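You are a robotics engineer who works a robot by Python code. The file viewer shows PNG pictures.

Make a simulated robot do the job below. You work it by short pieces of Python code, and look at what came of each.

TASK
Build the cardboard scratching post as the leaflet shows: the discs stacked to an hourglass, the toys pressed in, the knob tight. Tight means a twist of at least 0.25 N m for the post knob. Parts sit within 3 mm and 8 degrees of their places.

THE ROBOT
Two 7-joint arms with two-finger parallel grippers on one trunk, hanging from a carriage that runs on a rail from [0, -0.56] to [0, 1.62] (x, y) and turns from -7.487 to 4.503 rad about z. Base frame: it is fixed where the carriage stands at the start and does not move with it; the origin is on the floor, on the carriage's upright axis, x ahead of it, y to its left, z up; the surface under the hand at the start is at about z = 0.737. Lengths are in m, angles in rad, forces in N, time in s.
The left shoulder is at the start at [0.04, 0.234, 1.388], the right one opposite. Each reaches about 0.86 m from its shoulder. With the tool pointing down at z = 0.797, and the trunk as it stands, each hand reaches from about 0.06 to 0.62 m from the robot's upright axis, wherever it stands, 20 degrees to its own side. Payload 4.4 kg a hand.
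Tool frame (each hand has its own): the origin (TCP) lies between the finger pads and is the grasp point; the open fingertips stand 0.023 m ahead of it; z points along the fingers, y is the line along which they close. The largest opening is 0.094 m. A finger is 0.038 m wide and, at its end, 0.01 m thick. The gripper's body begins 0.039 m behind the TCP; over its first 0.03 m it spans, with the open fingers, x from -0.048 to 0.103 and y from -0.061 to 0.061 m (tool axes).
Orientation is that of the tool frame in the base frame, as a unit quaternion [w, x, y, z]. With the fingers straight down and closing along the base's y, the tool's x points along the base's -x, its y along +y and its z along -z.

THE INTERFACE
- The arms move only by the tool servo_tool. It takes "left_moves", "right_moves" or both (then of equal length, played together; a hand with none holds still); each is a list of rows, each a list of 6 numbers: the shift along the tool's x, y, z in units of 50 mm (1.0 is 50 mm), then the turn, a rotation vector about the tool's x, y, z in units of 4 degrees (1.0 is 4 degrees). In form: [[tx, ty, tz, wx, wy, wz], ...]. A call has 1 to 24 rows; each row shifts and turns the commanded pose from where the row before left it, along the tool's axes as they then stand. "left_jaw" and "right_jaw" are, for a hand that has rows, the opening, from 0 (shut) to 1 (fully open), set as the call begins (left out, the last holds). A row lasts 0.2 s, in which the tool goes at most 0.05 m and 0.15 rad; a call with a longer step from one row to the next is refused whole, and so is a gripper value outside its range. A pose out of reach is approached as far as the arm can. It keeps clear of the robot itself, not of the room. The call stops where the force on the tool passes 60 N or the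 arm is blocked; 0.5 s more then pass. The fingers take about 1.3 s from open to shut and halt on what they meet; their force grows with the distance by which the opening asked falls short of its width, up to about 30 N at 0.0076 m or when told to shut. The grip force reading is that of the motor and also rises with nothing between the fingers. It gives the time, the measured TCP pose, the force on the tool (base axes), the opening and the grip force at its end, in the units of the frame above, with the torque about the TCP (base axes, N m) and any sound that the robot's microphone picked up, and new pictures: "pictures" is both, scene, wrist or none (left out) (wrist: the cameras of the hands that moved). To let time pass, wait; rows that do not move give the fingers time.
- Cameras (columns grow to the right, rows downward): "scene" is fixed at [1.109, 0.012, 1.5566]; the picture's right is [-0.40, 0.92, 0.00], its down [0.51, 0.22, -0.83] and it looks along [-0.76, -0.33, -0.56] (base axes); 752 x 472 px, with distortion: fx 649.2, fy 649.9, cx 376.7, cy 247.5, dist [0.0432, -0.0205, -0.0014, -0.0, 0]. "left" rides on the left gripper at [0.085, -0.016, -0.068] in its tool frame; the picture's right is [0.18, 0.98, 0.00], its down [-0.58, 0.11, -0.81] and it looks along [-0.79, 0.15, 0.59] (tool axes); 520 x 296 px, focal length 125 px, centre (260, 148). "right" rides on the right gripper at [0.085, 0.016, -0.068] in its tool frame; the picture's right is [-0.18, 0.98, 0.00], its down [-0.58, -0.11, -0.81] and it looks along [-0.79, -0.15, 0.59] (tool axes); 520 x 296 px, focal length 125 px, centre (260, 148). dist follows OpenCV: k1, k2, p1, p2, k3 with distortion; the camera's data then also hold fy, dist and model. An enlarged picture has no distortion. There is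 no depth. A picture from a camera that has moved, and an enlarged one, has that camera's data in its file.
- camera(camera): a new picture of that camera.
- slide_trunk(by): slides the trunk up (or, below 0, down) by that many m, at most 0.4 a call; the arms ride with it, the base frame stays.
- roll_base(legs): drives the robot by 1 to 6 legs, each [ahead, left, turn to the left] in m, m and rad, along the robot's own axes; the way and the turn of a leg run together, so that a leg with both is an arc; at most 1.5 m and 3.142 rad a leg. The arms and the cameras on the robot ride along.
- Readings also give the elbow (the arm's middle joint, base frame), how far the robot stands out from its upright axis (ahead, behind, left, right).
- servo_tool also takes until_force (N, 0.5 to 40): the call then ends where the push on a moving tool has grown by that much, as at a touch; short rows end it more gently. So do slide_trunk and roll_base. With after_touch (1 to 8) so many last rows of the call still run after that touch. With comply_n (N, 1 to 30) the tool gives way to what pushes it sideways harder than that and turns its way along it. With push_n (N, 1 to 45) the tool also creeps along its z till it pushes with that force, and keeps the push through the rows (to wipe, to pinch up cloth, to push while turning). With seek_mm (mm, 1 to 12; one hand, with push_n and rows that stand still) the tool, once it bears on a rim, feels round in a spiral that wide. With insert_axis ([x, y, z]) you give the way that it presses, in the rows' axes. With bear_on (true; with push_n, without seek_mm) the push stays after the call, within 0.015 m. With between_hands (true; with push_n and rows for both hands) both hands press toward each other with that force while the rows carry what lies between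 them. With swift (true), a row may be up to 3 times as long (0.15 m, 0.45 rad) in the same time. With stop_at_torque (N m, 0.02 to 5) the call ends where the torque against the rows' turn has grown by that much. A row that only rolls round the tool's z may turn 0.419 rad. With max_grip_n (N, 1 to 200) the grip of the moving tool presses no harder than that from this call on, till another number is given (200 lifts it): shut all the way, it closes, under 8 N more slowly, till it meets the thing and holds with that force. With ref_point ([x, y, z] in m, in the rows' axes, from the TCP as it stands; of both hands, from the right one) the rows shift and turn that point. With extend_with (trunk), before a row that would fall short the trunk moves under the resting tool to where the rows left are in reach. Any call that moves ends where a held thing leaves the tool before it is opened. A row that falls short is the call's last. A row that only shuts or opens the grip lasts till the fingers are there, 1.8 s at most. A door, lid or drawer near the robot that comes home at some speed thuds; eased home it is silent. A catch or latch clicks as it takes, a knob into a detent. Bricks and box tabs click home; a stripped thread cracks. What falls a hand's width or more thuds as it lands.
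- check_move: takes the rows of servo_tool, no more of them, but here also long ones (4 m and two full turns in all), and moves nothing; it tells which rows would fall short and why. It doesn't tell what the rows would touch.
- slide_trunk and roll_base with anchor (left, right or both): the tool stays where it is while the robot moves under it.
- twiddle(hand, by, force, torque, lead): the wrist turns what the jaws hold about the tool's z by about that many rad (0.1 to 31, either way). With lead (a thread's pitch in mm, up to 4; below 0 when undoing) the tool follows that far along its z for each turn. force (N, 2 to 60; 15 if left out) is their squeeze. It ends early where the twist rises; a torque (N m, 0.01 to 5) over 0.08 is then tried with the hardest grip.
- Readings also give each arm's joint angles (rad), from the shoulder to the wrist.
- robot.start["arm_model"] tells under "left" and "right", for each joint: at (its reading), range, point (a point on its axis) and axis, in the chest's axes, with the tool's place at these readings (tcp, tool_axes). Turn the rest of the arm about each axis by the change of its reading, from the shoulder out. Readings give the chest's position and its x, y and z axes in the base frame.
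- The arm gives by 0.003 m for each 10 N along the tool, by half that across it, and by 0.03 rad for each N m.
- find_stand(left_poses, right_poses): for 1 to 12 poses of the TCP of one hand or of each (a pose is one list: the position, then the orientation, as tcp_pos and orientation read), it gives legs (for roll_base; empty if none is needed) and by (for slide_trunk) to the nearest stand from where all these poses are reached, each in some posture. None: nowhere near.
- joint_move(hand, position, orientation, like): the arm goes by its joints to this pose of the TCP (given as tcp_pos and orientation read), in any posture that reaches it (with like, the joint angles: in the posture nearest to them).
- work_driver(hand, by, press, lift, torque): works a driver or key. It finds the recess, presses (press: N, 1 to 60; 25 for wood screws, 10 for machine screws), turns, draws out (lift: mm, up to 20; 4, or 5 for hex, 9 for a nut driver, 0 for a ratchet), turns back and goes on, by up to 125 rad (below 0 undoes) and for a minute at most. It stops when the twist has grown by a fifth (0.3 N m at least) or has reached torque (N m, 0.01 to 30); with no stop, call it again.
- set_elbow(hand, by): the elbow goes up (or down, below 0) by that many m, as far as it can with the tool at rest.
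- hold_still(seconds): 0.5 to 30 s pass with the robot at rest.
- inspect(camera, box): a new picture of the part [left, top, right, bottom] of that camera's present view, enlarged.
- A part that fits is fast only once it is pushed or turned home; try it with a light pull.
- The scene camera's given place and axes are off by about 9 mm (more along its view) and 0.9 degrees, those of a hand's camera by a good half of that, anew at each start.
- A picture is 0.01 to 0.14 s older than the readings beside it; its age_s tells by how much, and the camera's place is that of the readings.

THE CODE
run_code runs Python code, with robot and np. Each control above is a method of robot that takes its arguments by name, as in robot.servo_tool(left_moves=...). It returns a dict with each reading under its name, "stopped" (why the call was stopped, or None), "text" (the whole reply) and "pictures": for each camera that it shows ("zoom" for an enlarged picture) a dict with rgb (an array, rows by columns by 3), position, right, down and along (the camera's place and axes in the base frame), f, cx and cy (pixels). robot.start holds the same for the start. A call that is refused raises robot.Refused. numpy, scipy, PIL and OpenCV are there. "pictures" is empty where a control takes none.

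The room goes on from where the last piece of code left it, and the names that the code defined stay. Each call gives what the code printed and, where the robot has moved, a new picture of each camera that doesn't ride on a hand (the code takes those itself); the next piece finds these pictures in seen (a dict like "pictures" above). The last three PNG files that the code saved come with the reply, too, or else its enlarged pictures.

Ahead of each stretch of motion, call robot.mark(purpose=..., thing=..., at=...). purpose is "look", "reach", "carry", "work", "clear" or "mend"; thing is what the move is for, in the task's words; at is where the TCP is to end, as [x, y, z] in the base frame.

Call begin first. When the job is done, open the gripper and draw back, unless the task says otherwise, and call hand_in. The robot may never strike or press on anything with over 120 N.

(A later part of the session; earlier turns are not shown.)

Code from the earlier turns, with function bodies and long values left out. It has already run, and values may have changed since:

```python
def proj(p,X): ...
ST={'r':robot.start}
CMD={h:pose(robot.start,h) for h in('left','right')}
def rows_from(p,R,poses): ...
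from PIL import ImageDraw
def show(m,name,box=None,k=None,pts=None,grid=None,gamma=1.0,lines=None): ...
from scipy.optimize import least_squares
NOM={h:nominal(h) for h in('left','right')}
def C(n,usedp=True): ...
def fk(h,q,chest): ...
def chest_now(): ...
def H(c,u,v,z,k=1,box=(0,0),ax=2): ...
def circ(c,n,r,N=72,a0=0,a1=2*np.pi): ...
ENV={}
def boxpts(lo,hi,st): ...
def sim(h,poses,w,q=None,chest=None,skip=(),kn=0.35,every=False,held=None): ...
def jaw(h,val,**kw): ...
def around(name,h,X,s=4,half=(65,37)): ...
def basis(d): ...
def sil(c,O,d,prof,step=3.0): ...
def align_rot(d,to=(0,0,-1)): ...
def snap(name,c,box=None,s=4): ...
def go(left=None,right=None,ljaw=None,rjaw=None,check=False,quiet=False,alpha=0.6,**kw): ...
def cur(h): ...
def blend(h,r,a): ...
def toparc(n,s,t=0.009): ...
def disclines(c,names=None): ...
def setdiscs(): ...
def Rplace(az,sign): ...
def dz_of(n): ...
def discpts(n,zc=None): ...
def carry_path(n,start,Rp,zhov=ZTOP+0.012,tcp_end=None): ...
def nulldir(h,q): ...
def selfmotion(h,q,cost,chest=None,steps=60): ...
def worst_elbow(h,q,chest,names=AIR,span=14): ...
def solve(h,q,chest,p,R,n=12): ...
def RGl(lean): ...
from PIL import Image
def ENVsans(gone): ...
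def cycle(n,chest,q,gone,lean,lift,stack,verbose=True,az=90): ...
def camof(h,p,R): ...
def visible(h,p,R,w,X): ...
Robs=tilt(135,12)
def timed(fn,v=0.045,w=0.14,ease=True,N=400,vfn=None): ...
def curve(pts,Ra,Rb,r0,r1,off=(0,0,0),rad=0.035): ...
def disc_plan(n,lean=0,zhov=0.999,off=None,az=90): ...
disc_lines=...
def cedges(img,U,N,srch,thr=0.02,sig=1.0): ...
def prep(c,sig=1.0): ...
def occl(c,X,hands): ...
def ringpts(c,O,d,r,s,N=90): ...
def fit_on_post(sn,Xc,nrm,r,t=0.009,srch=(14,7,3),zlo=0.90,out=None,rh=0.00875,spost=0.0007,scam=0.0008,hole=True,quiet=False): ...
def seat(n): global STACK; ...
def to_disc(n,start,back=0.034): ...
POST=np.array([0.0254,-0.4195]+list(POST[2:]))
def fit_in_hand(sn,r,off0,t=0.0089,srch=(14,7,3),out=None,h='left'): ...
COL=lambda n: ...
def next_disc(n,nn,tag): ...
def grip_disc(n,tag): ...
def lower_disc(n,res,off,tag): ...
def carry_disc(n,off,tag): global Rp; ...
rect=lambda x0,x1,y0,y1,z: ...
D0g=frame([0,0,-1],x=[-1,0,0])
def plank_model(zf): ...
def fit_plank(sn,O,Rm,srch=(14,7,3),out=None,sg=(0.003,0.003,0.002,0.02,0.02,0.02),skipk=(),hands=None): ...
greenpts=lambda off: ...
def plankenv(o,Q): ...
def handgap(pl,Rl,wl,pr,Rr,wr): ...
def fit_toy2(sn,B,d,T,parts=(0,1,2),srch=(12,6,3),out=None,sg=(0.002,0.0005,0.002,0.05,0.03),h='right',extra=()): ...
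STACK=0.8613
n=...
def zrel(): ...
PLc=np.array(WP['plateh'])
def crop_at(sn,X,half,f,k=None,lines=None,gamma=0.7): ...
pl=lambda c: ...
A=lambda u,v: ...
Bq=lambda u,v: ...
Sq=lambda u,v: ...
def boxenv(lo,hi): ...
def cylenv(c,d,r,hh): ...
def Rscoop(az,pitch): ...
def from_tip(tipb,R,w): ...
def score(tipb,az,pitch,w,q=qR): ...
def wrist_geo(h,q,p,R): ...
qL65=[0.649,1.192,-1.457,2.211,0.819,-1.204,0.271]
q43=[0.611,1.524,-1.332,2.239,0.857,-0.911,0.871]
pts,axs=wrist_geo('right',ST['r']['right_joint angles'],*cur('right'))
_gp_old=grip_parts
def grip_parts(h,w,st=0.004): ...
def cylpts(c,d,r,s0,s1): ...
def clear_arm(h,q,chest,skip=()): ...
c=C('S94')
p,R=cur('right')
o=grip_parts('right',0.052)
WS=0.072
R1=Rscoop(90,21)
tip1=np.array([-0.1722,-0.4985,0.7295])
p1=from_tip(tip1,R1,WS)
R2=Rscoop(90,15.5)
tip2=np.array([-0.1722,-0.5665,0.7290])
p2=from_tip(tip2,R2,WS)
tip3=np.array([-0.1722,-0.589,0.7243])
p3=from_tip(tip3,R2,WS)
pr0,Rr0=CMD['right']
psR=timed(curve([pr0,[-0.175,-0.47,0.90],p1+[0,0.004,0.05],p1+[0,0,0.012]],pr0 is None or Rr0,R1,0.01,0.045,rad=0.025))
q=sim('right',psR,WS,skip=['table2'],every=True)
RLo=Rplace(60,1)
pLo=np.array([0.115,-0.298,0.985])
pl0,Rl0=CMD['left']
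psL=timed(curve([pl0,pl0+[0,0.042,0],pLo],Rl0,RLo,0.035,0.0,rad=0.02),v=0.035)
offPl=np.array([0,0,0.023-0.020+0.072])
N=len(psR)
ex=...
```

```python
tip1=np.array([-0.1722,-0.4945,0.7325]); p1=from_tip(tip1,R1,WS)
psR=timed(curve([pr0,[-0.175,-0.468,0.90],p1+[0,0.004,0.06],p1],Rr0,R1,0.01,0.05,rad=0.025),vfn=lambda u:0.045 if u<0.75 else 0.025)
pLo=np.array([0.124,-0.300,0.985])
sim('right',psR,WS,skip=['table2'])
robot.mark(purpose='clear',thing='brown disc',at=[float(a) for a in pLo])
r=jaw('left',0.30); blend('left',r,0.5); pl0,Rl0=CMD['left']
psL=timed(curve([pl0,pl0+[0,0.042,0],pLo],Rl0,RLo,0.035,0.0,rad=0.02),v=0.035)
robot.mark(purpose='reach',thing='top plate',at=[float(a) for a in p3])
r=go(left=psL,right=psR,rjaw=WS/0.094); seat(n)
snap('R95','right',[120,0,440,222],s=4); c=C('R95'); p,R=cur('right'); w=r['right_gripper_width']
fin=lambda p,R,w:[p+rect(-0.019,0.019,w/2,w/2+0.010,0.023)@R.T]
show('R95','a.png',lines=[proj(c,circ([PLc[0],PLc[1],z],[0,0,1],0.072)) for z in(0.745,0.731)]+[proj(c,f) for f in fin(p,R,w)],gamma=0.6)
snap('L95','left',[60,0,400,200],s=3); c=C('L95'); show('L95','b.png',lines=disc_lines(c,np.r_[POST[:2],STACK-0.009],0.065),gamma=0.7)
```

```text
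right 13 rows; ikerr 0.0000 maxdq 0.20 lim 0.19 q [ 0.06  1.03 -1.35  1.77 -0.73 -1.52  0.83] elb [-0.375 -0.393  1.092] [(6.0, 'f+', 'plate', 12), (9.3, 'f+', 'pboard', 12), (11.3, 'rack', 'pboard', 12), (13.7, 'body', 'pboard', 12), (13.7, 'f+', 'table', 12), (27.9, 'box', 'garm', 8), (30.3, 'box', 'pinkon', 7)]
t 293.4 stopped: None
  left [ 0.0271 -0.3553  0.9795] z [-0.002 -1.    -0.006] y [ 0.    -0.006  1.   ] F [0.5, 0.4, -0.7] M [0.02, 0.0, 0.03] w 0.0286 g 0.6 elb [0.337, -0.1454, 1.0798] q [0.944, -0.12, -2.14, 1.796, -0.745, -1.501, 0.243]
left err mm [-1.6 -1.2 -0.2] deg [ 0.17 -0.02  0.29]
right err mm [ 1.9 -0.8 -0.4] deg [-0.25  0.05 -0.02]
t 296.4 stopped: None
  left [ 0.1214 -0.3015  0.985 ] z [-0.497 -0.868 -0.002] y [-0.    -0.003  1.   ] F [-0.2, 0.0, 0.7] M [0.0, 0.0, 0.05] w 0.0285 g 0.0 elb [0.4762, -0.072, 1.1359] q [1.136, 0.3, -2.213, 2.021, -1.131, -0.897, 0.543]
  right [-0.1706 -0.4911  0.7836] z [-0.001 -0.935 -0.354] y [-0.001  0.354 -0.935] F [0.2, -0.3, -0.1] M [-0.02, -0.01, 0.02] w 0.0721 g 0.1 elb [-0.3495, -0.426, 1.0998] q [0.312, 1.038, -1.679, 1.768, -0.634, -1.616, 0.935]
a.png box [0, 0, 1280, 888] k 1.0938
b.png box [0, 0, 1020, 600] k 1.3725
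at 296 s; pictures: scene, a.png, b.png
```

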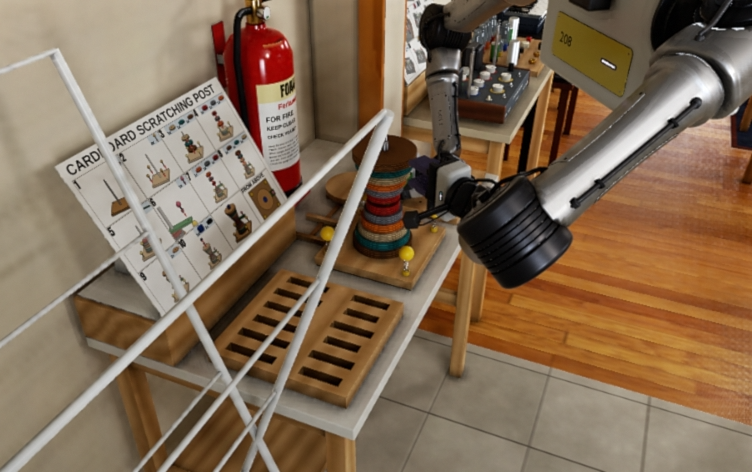

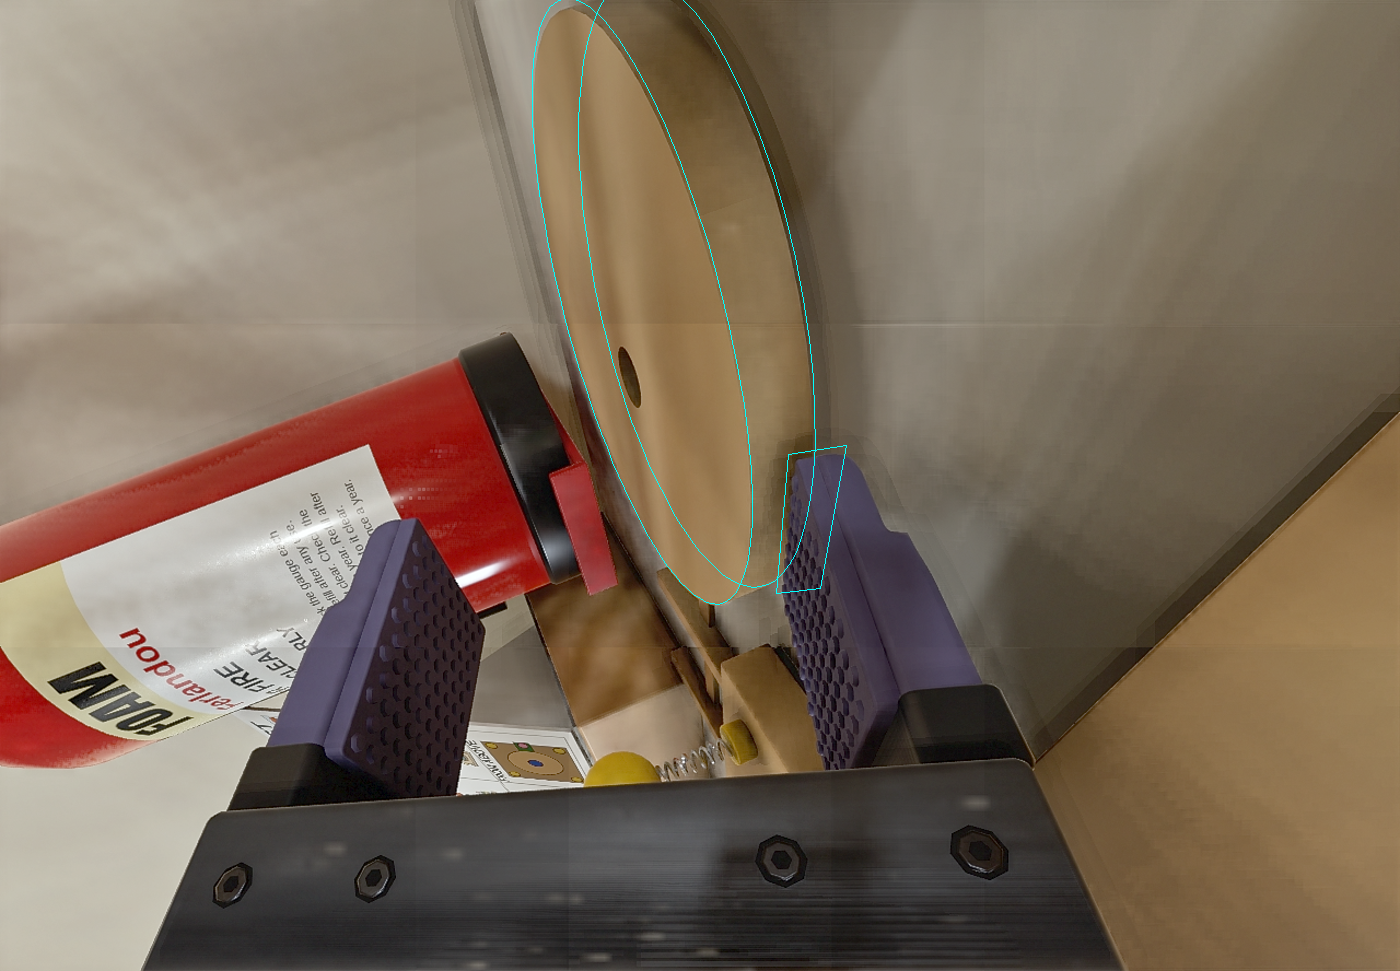

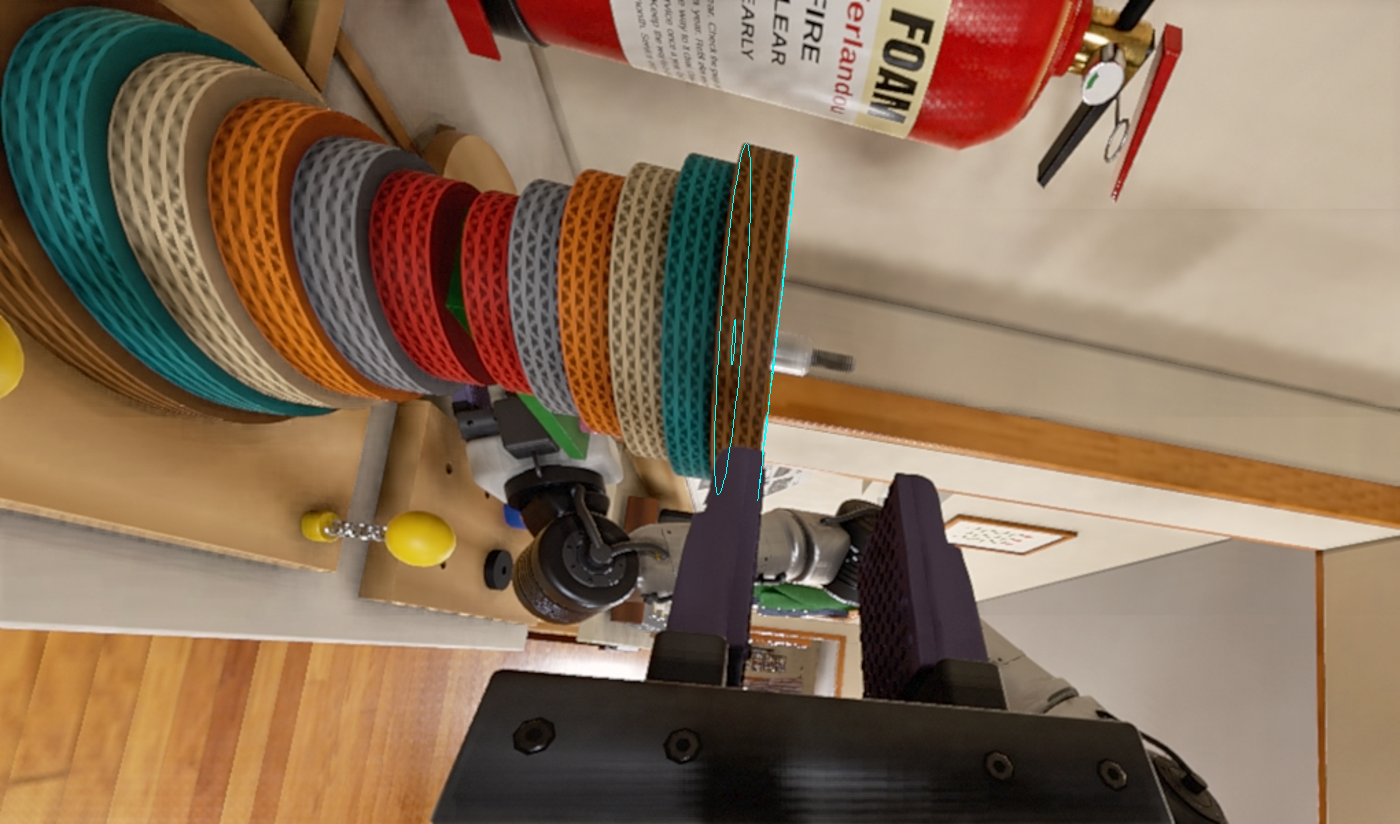

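```python
def scoop_pose(y,z,pitch,x=-0.1718): R=Rscoop(90,pitch); return (from_tip([x,y,z],R,WS),R)
ps=[scoop_pose(-0.499,0.7300,21),scoop_pose(-0.510,0.7292,20.3),scoop_pose(-0.521,0.7290,19.5),scoop_pose(-0.532,0.7290,18.6)]
sim('right',ps,WS,skip=['plate','table2'])
robot.mark(purpose='work',thing='top plate',at=[float(a) for a in scoop_pose(-0.5653,0.729,15.5)[0]])
r=go(right=ps,until_force=8)
snap('R96','right',[120,0,440,222],s=4); c=C('R96'); p,R=cur('right')
bat=[rect(-0.136,-0.124,-0.634,-0.545,0.7308),rect(-0.220,-0.208,-0.634,-0.545,0.7308)]
show('R96','a.png',lines=[proj(c,circ([PLc[0],PLc[1]-0.0305,z],[0,0,1],0.0715)) for z in(0.745,0.731)]+[proj(c,f) for f in bat],gamma=0.6)
snap('S96','scene',[270,160,380,230],s=6); show('S96','b.png',gamma=0.6)
```

```text
right 4 rows; ikerr 0.0000 maxdq 0.05 lim 0.42 q [ 0.21  1.03 -1.48  1.68 -0.69 -1.51  0.9 ] elb [-0.358 -0.414  1.097] [(8.7, 'f+', 'pboard', 0), (8.9, 'rack', 'pboard', 0), (10.2, 'f+', 'table', 2), (11.3, 'body', 'pboard', 0), (20.5, 'f+', 'bat1', 3), (20.8, 'f+', 'bat2', 3), (25.7, 'rack', 'table', 3)]
right err mm [-0.2  0.3 -0.9] deg [ 0.25 -0.12  0.07]
t 298.2 stopped: None
  right [-0.1715 -0.5251  0.7792] z [ 0.002 -0.946 -0.324] y [ 0.002  0.324 -0.946] F [-0.1, 0.9, -0.7] M [0.05, 0.01, 0.01] w 0.0721 g 0.1 elb [-0.3433, -0.4335, 1.1049] q [0.358, 1.038, -1.684, 1.688, -0.627, -1.559, 0.962]
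a.png box [0, 0, 1280, 888] k 1.0938
b.png box [0, 0, 752, 472] k 1.8617
at 298 s; pictures: scene, a.png, b.png
```

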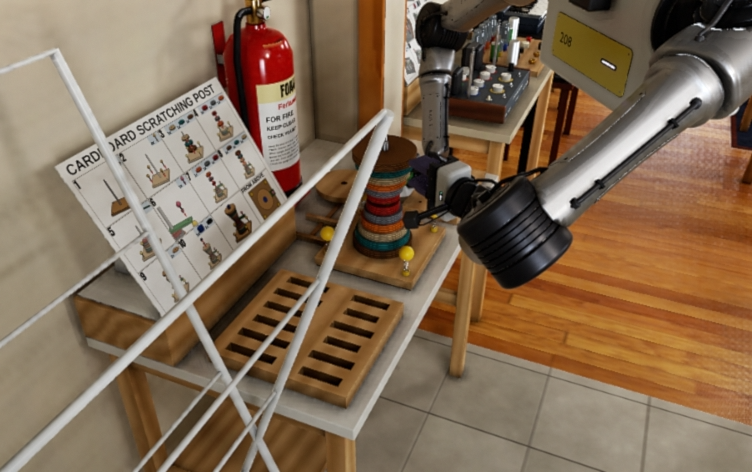

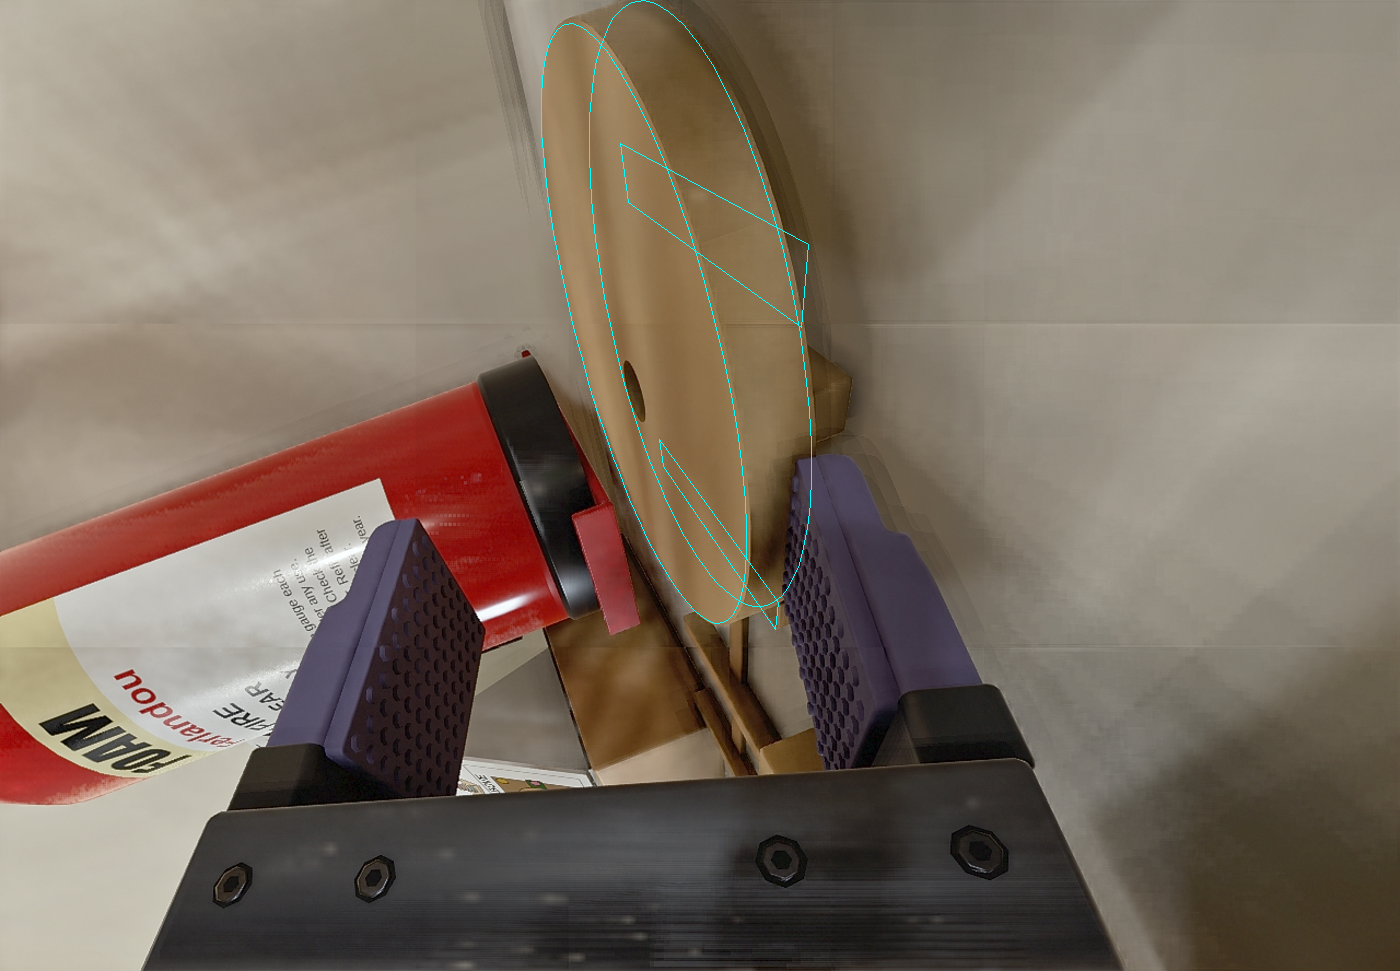

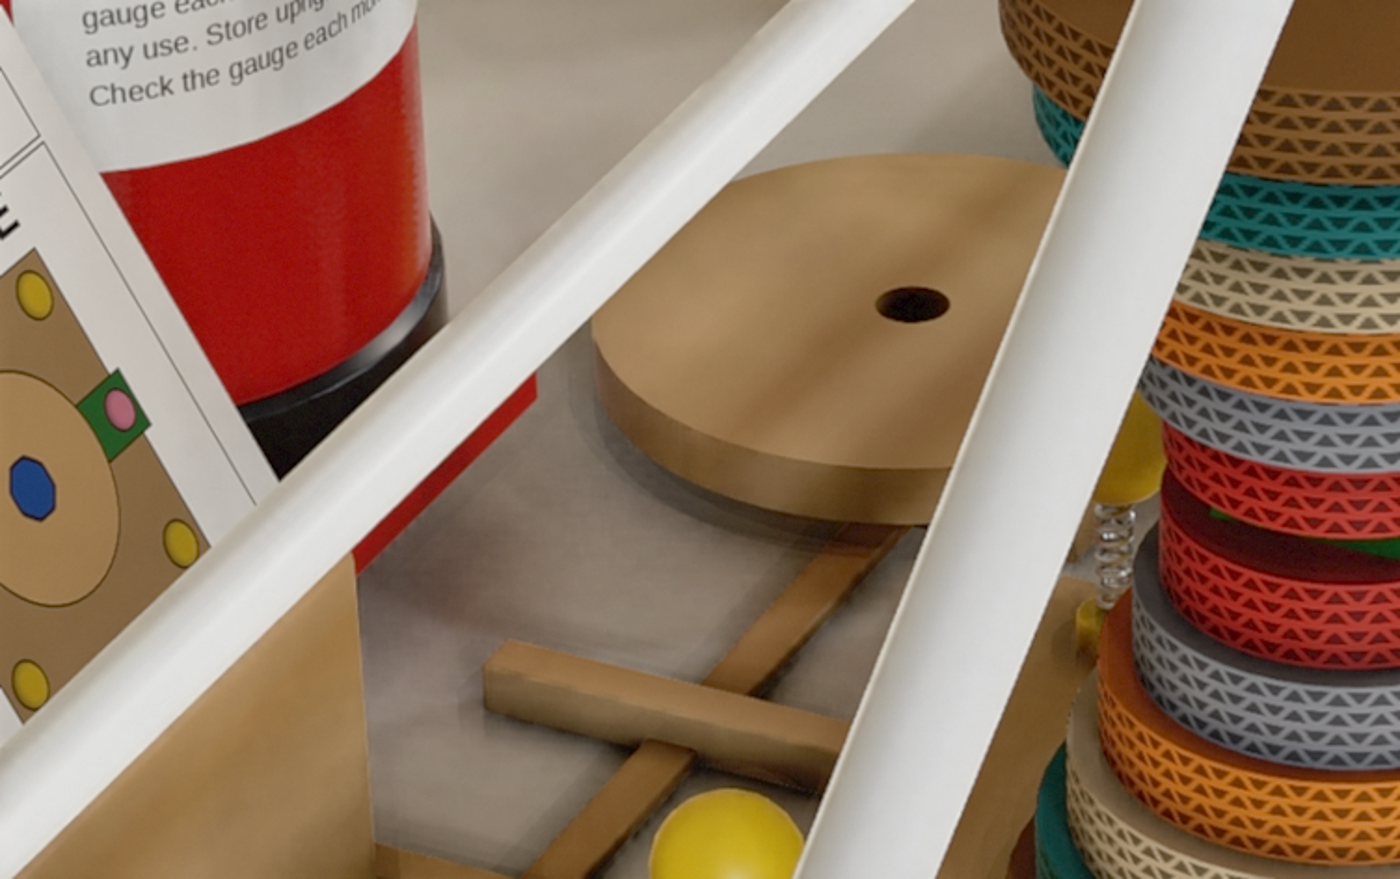

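```python
snap('R96b','right',[270,55,350,135],s=6); c=C('R96b'); show('R96b','a.png',gamma=0.45)
c0=C('R96')
for u,v,z in[(812,345,0.7308),(815,418,0.7308),(852,378,0.7188),(845,432,0.7188)]: print(H(c0,u,v,z,1.0938).round(4))
cS=C('S96'); print('plate hole',H(cS,912,304,0.745,1.8617).round(4), 'batten1 near end',H(cS,1078,555,0.7188,1.8617).round(4))
```

```text
a.png box [0, 0, 520, 480] k 2.0833
[-0.2064 -0.5415  0.7308]
[-0.1948 -0.5382  0.7308]
[-0.1947 -0.5456  0.7188]
[-0.1836 -0.545   0.7188]
plate hole [-0.1718 -0.6057  0.745 ] batten1 near end [-0.1279 -0.545   0.7188]
at 298 s; pictures: a.png
```

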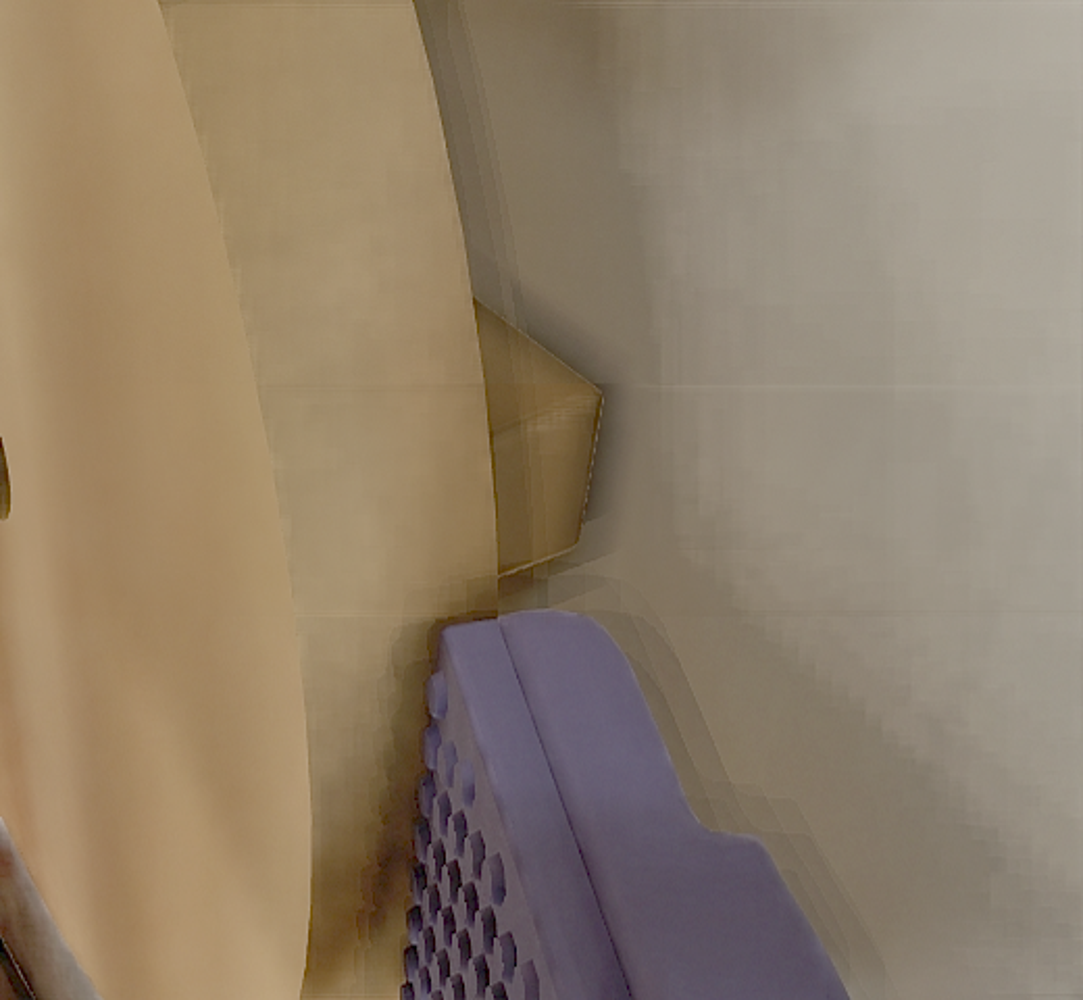

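```python
ENV['bat2']=boxenv([-0.1955,-0.634,0.718],[-0.1835,-0.545,0.7308])
XS=-0.1600
ps=[scoop_pose(-0.536,0.7310,18.3,-0.1665),scoop_pose(-0.542,0.7313,17.8,-0.1612),scoop_pose(-0.553,0.7313,16.8,XS),scoop_pose(-0.5660,0.7313,15.5,XS)]
ps2=[scoop_pose(-0.563,0.7245,15.5,XS),scoop_pose(-0.589,0.7243,15.5,XS)]
sim('right',ps,WS,skip=['plate','table2']); sim('right',ps2,WS,skip=['plate','table2'])
r=go(right=ps,until_force=8)
snap('R97','right',[120,0,440,222],s=4); c=C('R97'); p,R=cur('right')
bat=[rect(-0.136,-0.124,-0.634,-0.545,0.7308),rect(-0.1955,-0.1835,-0.634,-0.545,0.7308)]
show('R97','a.png',lines=[proj(c,circ([PLc[0],-0.640,z],[0,0,1],0.0715)) for z in(0.745,0.731)]+[proj(c,f) for f in bat],gamma=0.6)
snap('S97','scene',[270,160,380,230],s=6); show('S97','b.png',gamma=0.6)
```

```text
right 4 rows; ikerr 0.0000 maxdq 0.06 lim 0.46 q [ 0.26  1.01 -1.47  1.61 -0.7  -1.48  0.89] elb [-0.347 -0.42   1.092] [(4.5, 'f+', 'bat2', 1), (5.0, 'f+', 'bat1', 2), (12.2, 'f+', 'table', 0), (14.9, 'cam', 'tray', 3), (18.1, 'f+', 'stick', 3), (18.9, 'body', 'pboard', 0), (24.4, 'rack', 'pboard', 0)]
right 2 rows; ikerr 0.0000 maxdq 0.10 lim 0.49 q [ 0.34  1.   -1.55  1.54 -0.66 -1.44  0.94] elb [-0.334 -0.432  1.095] [(1.5, 'f+', 'stick', 1), (4.5, 'f+', 'bat2', 0), (5.0, 'f+', 'bat1', 0), (5.5, 'f+', 'table', 1), (7.9, 'cam', 'tray', 1), (17.0, 'body', 'pboard', 0), (17.7, 'rack', 'table', 1)]
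right err mm [-1.6 -1.   0.4] deg [ 0.    0.1  -0.01]
t 300.1 stopped: None
  right [-0.1612 -0.5577  0.7827] z [ 0.    -0.964 -0.268] y [-0.002  0.268 -0.964] F [0.6, 0.6, 0.0] M [0.01, 0.02, 0.02] w 0.0721 g 0.1 elb [-0.3357, -0.4367, 1.0993] q [0.387, 1.019, -1.655, 1.616, -0.635, -1.532, 0.949]
a.png box [0, 0, 1280, 888] k 1.0938
b.png box [0, 0, 752, 472] k 1.8617
at 300 s; pictures: scene, a.png, b.png
```

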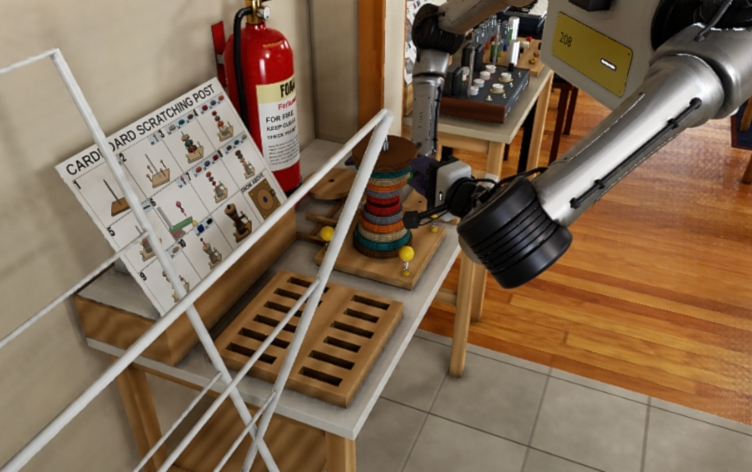

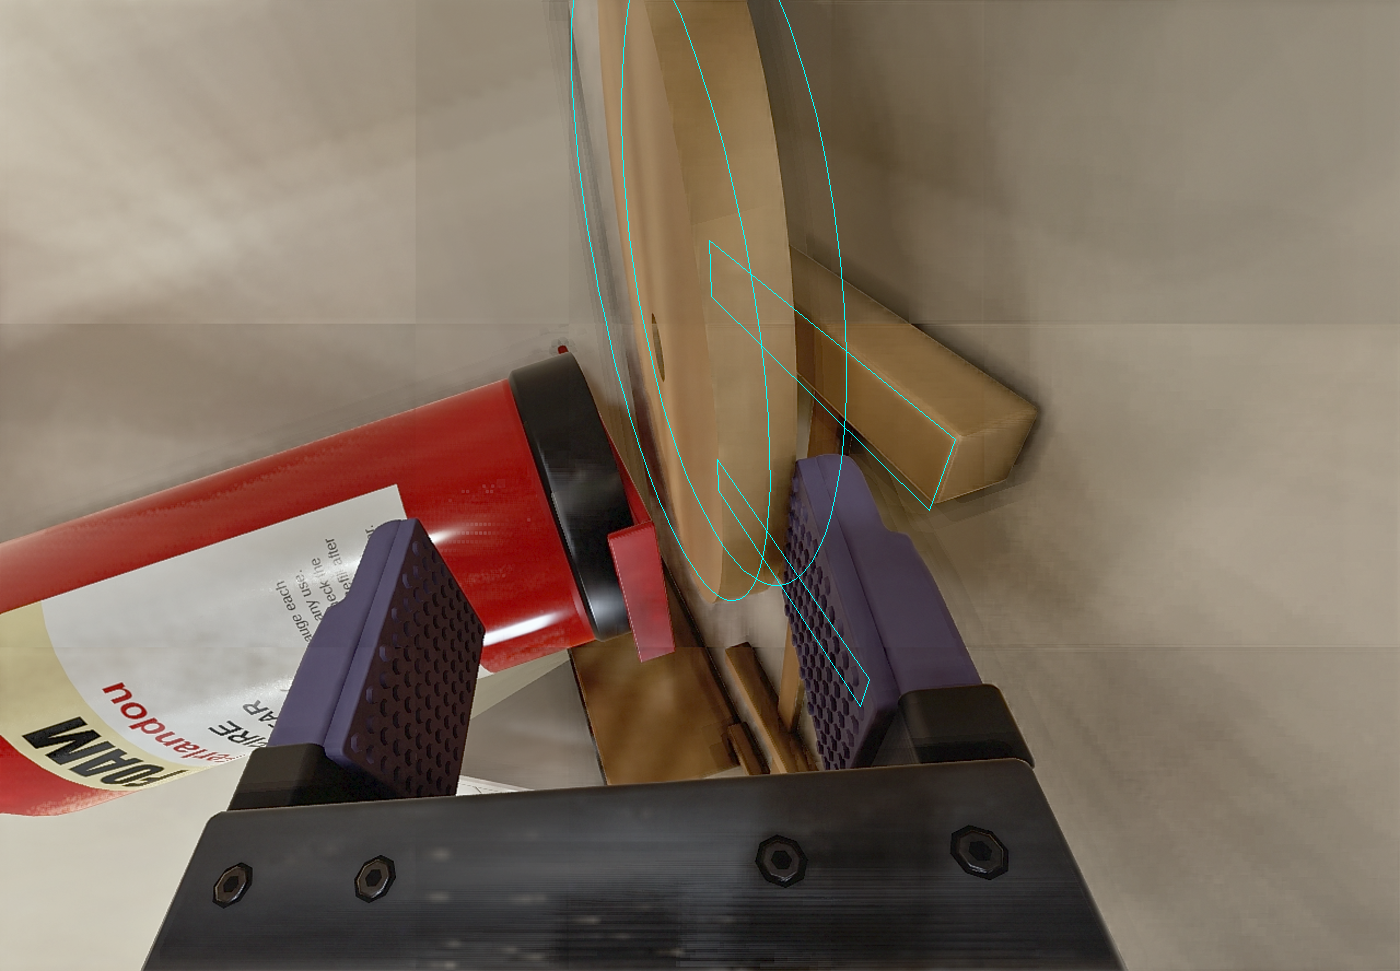

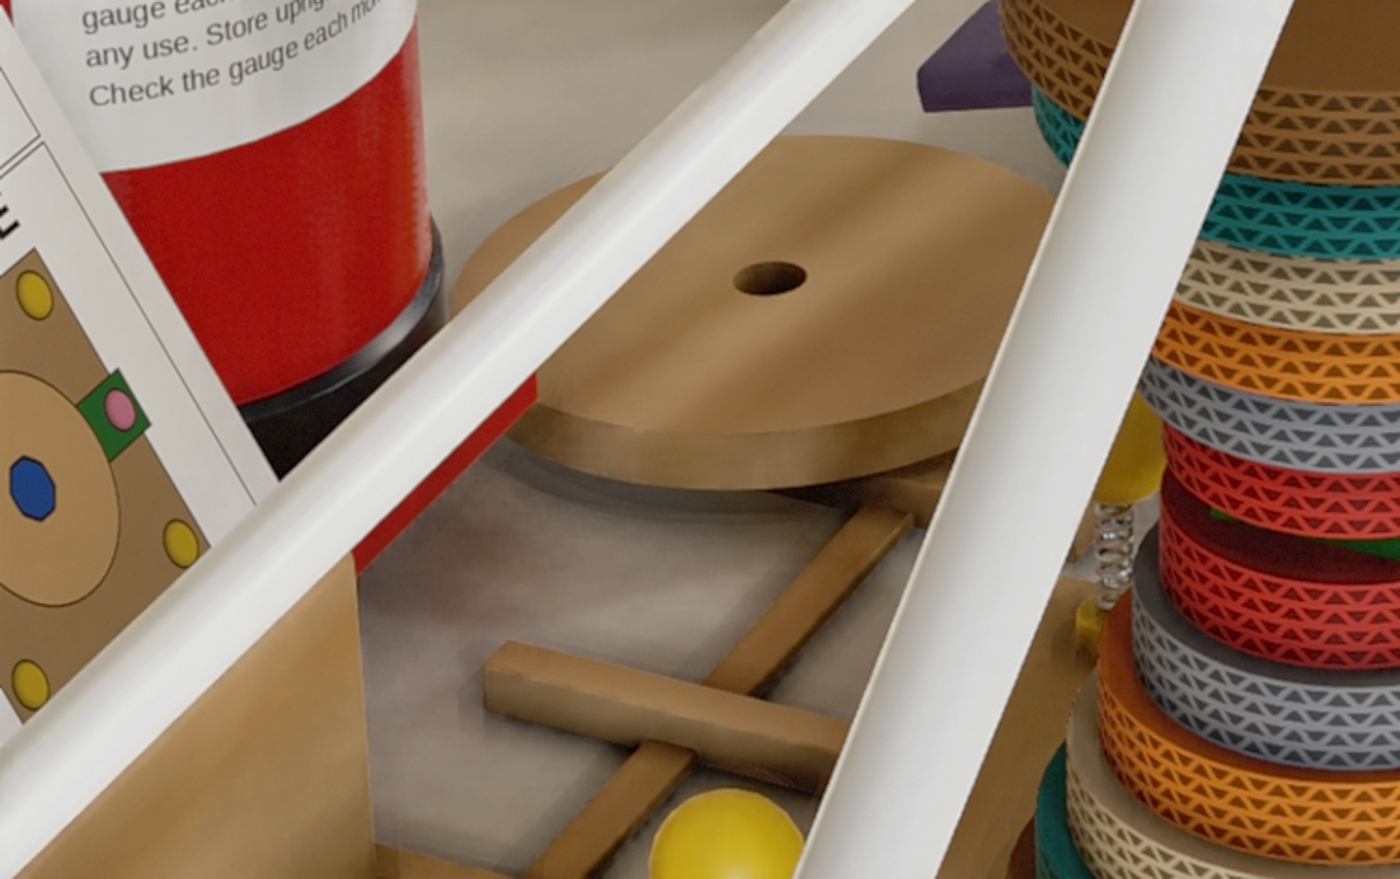

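```python
import inspect as _i
print(cur('right'), CMD['right'])
snap('R98','right',None,1) if False else None
```

```text
(array([-0.1616, -0.5572,  0.7821]), array([[-1.    , -0.0016, -0.0006],
       [ 0.0002,  0.2673, -0.9636],
       [ 0.0017, -0.9636, -0.2673]])) (array([-0.161 , -0.5568,  0.782 ]), array([[-1.    , -0.001 , -0.0004],
       [ 0.0001,  0.2673, -0.9636],
       [ 0.001 , -0.9636, -0.2673]]))
at 300 s; pictures: none, as the robot has not moved
```

```python
snap('R98','right',None,3)
snap('S98','scene',None,1)
Xp=np.array([-0.172,-0.640,0.745])
around('S98z','scene',Xp,6,(62,39))
show('R98','a.png',gamma=0.7); show('S98z','b.png',gamma=0.7); show('S98','c.png')
```

```text
a.png box [0, 0, 1560, 666] k 0.8974
b.png box [0, 0, 760, 476] k 1.8421
c.png box [0, 0, 752, 472] k 1.8617
at 300 s; pictures: a.png, b.png, c.png
```

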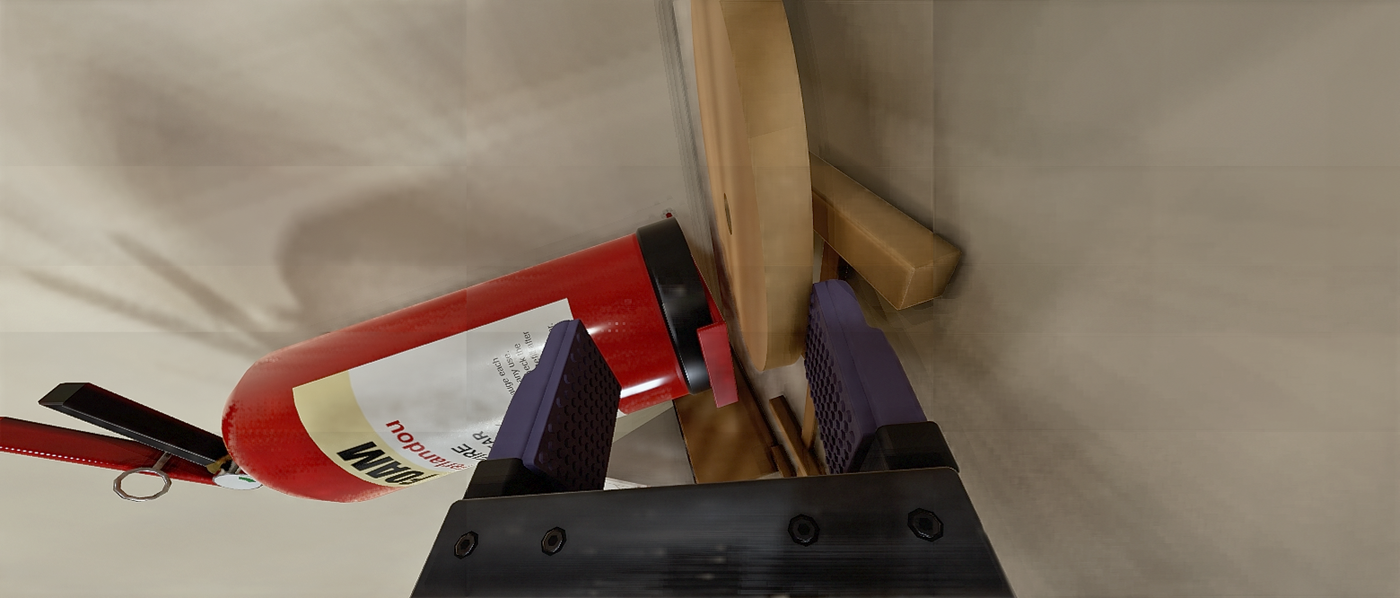

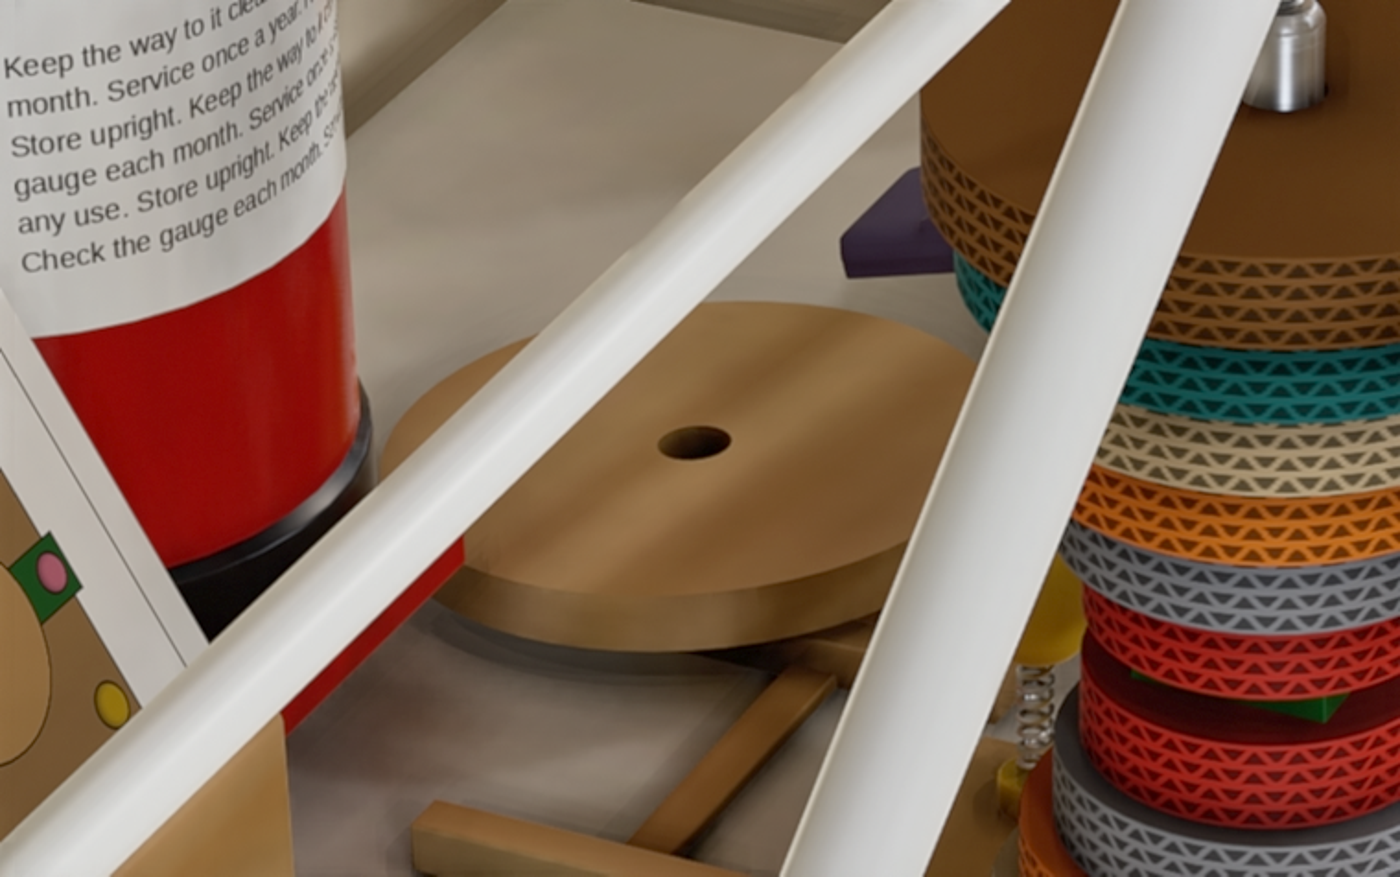

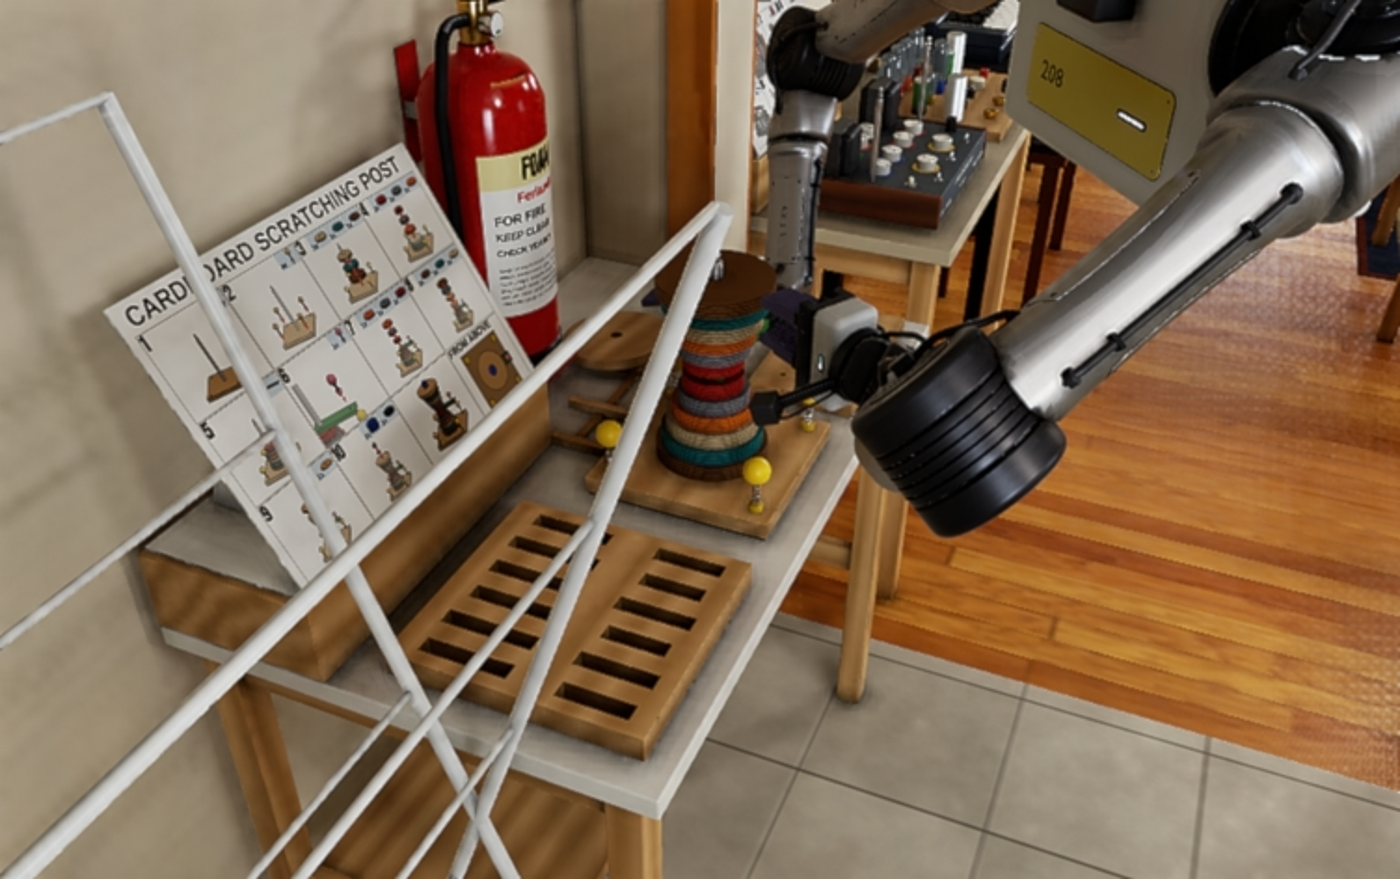

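```python
def fit_free(sns,Xc,nrm,r,t,srch=(14,7,3),out=None,sp=0.004,sa=0.05,scam=(0.0008,0.002),sr_=0.0005,st_=0.0003,rh=0.00875,mask=None):
    cs=[C(s) for s in sns]; ims=[prep(c) for c in cs]; hands=[(h,*cur(h),ST['r'][h+'_gripper_width']) for h in('left','right')]
    d0,a0,b0=basis(nrm); x=np.zeros(8+3*len(cs)); sg=np.array([sp]*3+[sa]*2+[sr_,st_,0.0005]+[s for s in scam for _ in range(3)])
    def model(x):
        d=d0+x[3]*a0+x[4]*b0; d/=np.linalg.norm(d); return Xc+x[:3],d,[dict(c,position=c['position']+x[8+3*i:11+3*i]) for i,c in enumerate(cs)]
    def pts(k,L,x,O,Bd):
        if k=='d': return O+(L*[1+x[6]/t,1+x[5]/r,1+x[5]/r])@Bd
        return O+(L*[1+x[6]/t,1+x[7]/rh,1+x[7]/rh])@Bd
    for sr in srch:
        O,d,cc=model(x); Bd=np.stack(basis(d)); ob=[]; Rfix=Bd.copy()
        for i,c in enumerate(cc):
            L,N=sil(c,O,d,[(-t,r),(t,r)],step=3); X=pts('d',L,x,O,Bd); E,ok=cedges(ims[i],proj(c,X),N,sr); ok&=~occl(c,X,hands)
            if mask and mask[i]: ok&=mask[i](E)
            ob.append((i,'d',L[ok],N[ok],E[ok],1.0))
            h_=(c['position']-O)@d
            if abs(h_)>t+0.012 and sr<10:
                L,N=ringpts(c,O,d,rh,np.sign(h_)*t,60); X=pts('h',L,x,O,Bd); E,ok=cedges(ims[i],proj(c,X),N,min(sr,4)); ok&=~occl(c,X,hands); ob.append((i,'h',L[ok],N[ok],E[ok],0.7))
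        ob=[o for o in ob if len(o[2])>2]
        def raw(x):
            O,d,cc=model(x); Bd=Rfix@align_rot(Rfix[0],d).T
            return [((proj(cc[i],pts(k,L,x,O,Bd))-E)*N).sum(1) for i,k,L,N,E,wt in ob]
        fs=max(1.0,sr/4)
        for it in range(6):
            W=[o[5]/np.sqrt(1+(e/fs)**2)*min(1,np.sqrt(12/len(e))) for o,e in zip(ob,raw(x))] if it else [o[5]*min(1,np.sqrt(12/len(o[2])))/3 for o in ob]
            x=least_squares(lambda x:np.concatenate([w*e for w,e in zip(W,raw(x))]+[x/sg]),x,x_scale=sg,max_nfev=5).x
    O,d,cc=model(x); rs=raw(x)
    print('O',O.round(4),'nrm',d.round(3),'dr,dt,drh',(x[5:8]*1000).round(2),'cams',(x[8:]*1000).round(1),[(o[0],o[1],len(e),np.median(np.abs(e)).round(2)) for o,e in zip(ob,rs)])
    if out:
        ims_=[]
        for i,c in enumerate(cc):
            im=Image.fromarray((255*(c['rgb']/255.)**0.7).astype(np.uint8)); dr=ImageDraw.Draw(im)
            for ln in [proj(c,circ(O+s*(t+x[6])*d,d,q_)) for s in(-1,1) for q_ in(r+x[5],rh+x[7])]: dr.line([tuple(a) for a in ln],fill=(0,255,255))
            for j,k,L,N,E,wt in ob:
                if j==i:
                    for e in E: dr.point(tuple(e),fill=(255,0,0))
            im.save(out+str(i)+'.png')
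    return O,d,x
a=np.radians(9); nP=np.array([0,-np.sin(a),np.cos(a)])
Xp=np.array([-0.172,-0.640,0.7370])
OP,dP,xP=fit_free(['R98','S98z'],Xp,nP,0.0715,0.007,srch=(20,10,4),out='pf')
```

```text
O [-0.1721 -0.6394  0.737 ] nrm [ 0.006 -0.138  0.99 ] dr,dt,drh [-0.15  0.08 -0.17] cams [-0.1  0.3 -0.2  0.4 -2.2  1.1] [(0, 'd', 214, np.float64(0.34)), (0, 'h', 60, np.float64(0.3)), (1, 'd', 131, np.float64(1.71)), (1, 'h', 35, np.float64(1.04))]
at 300 s; pictures: pf0.png, pf1.png
```

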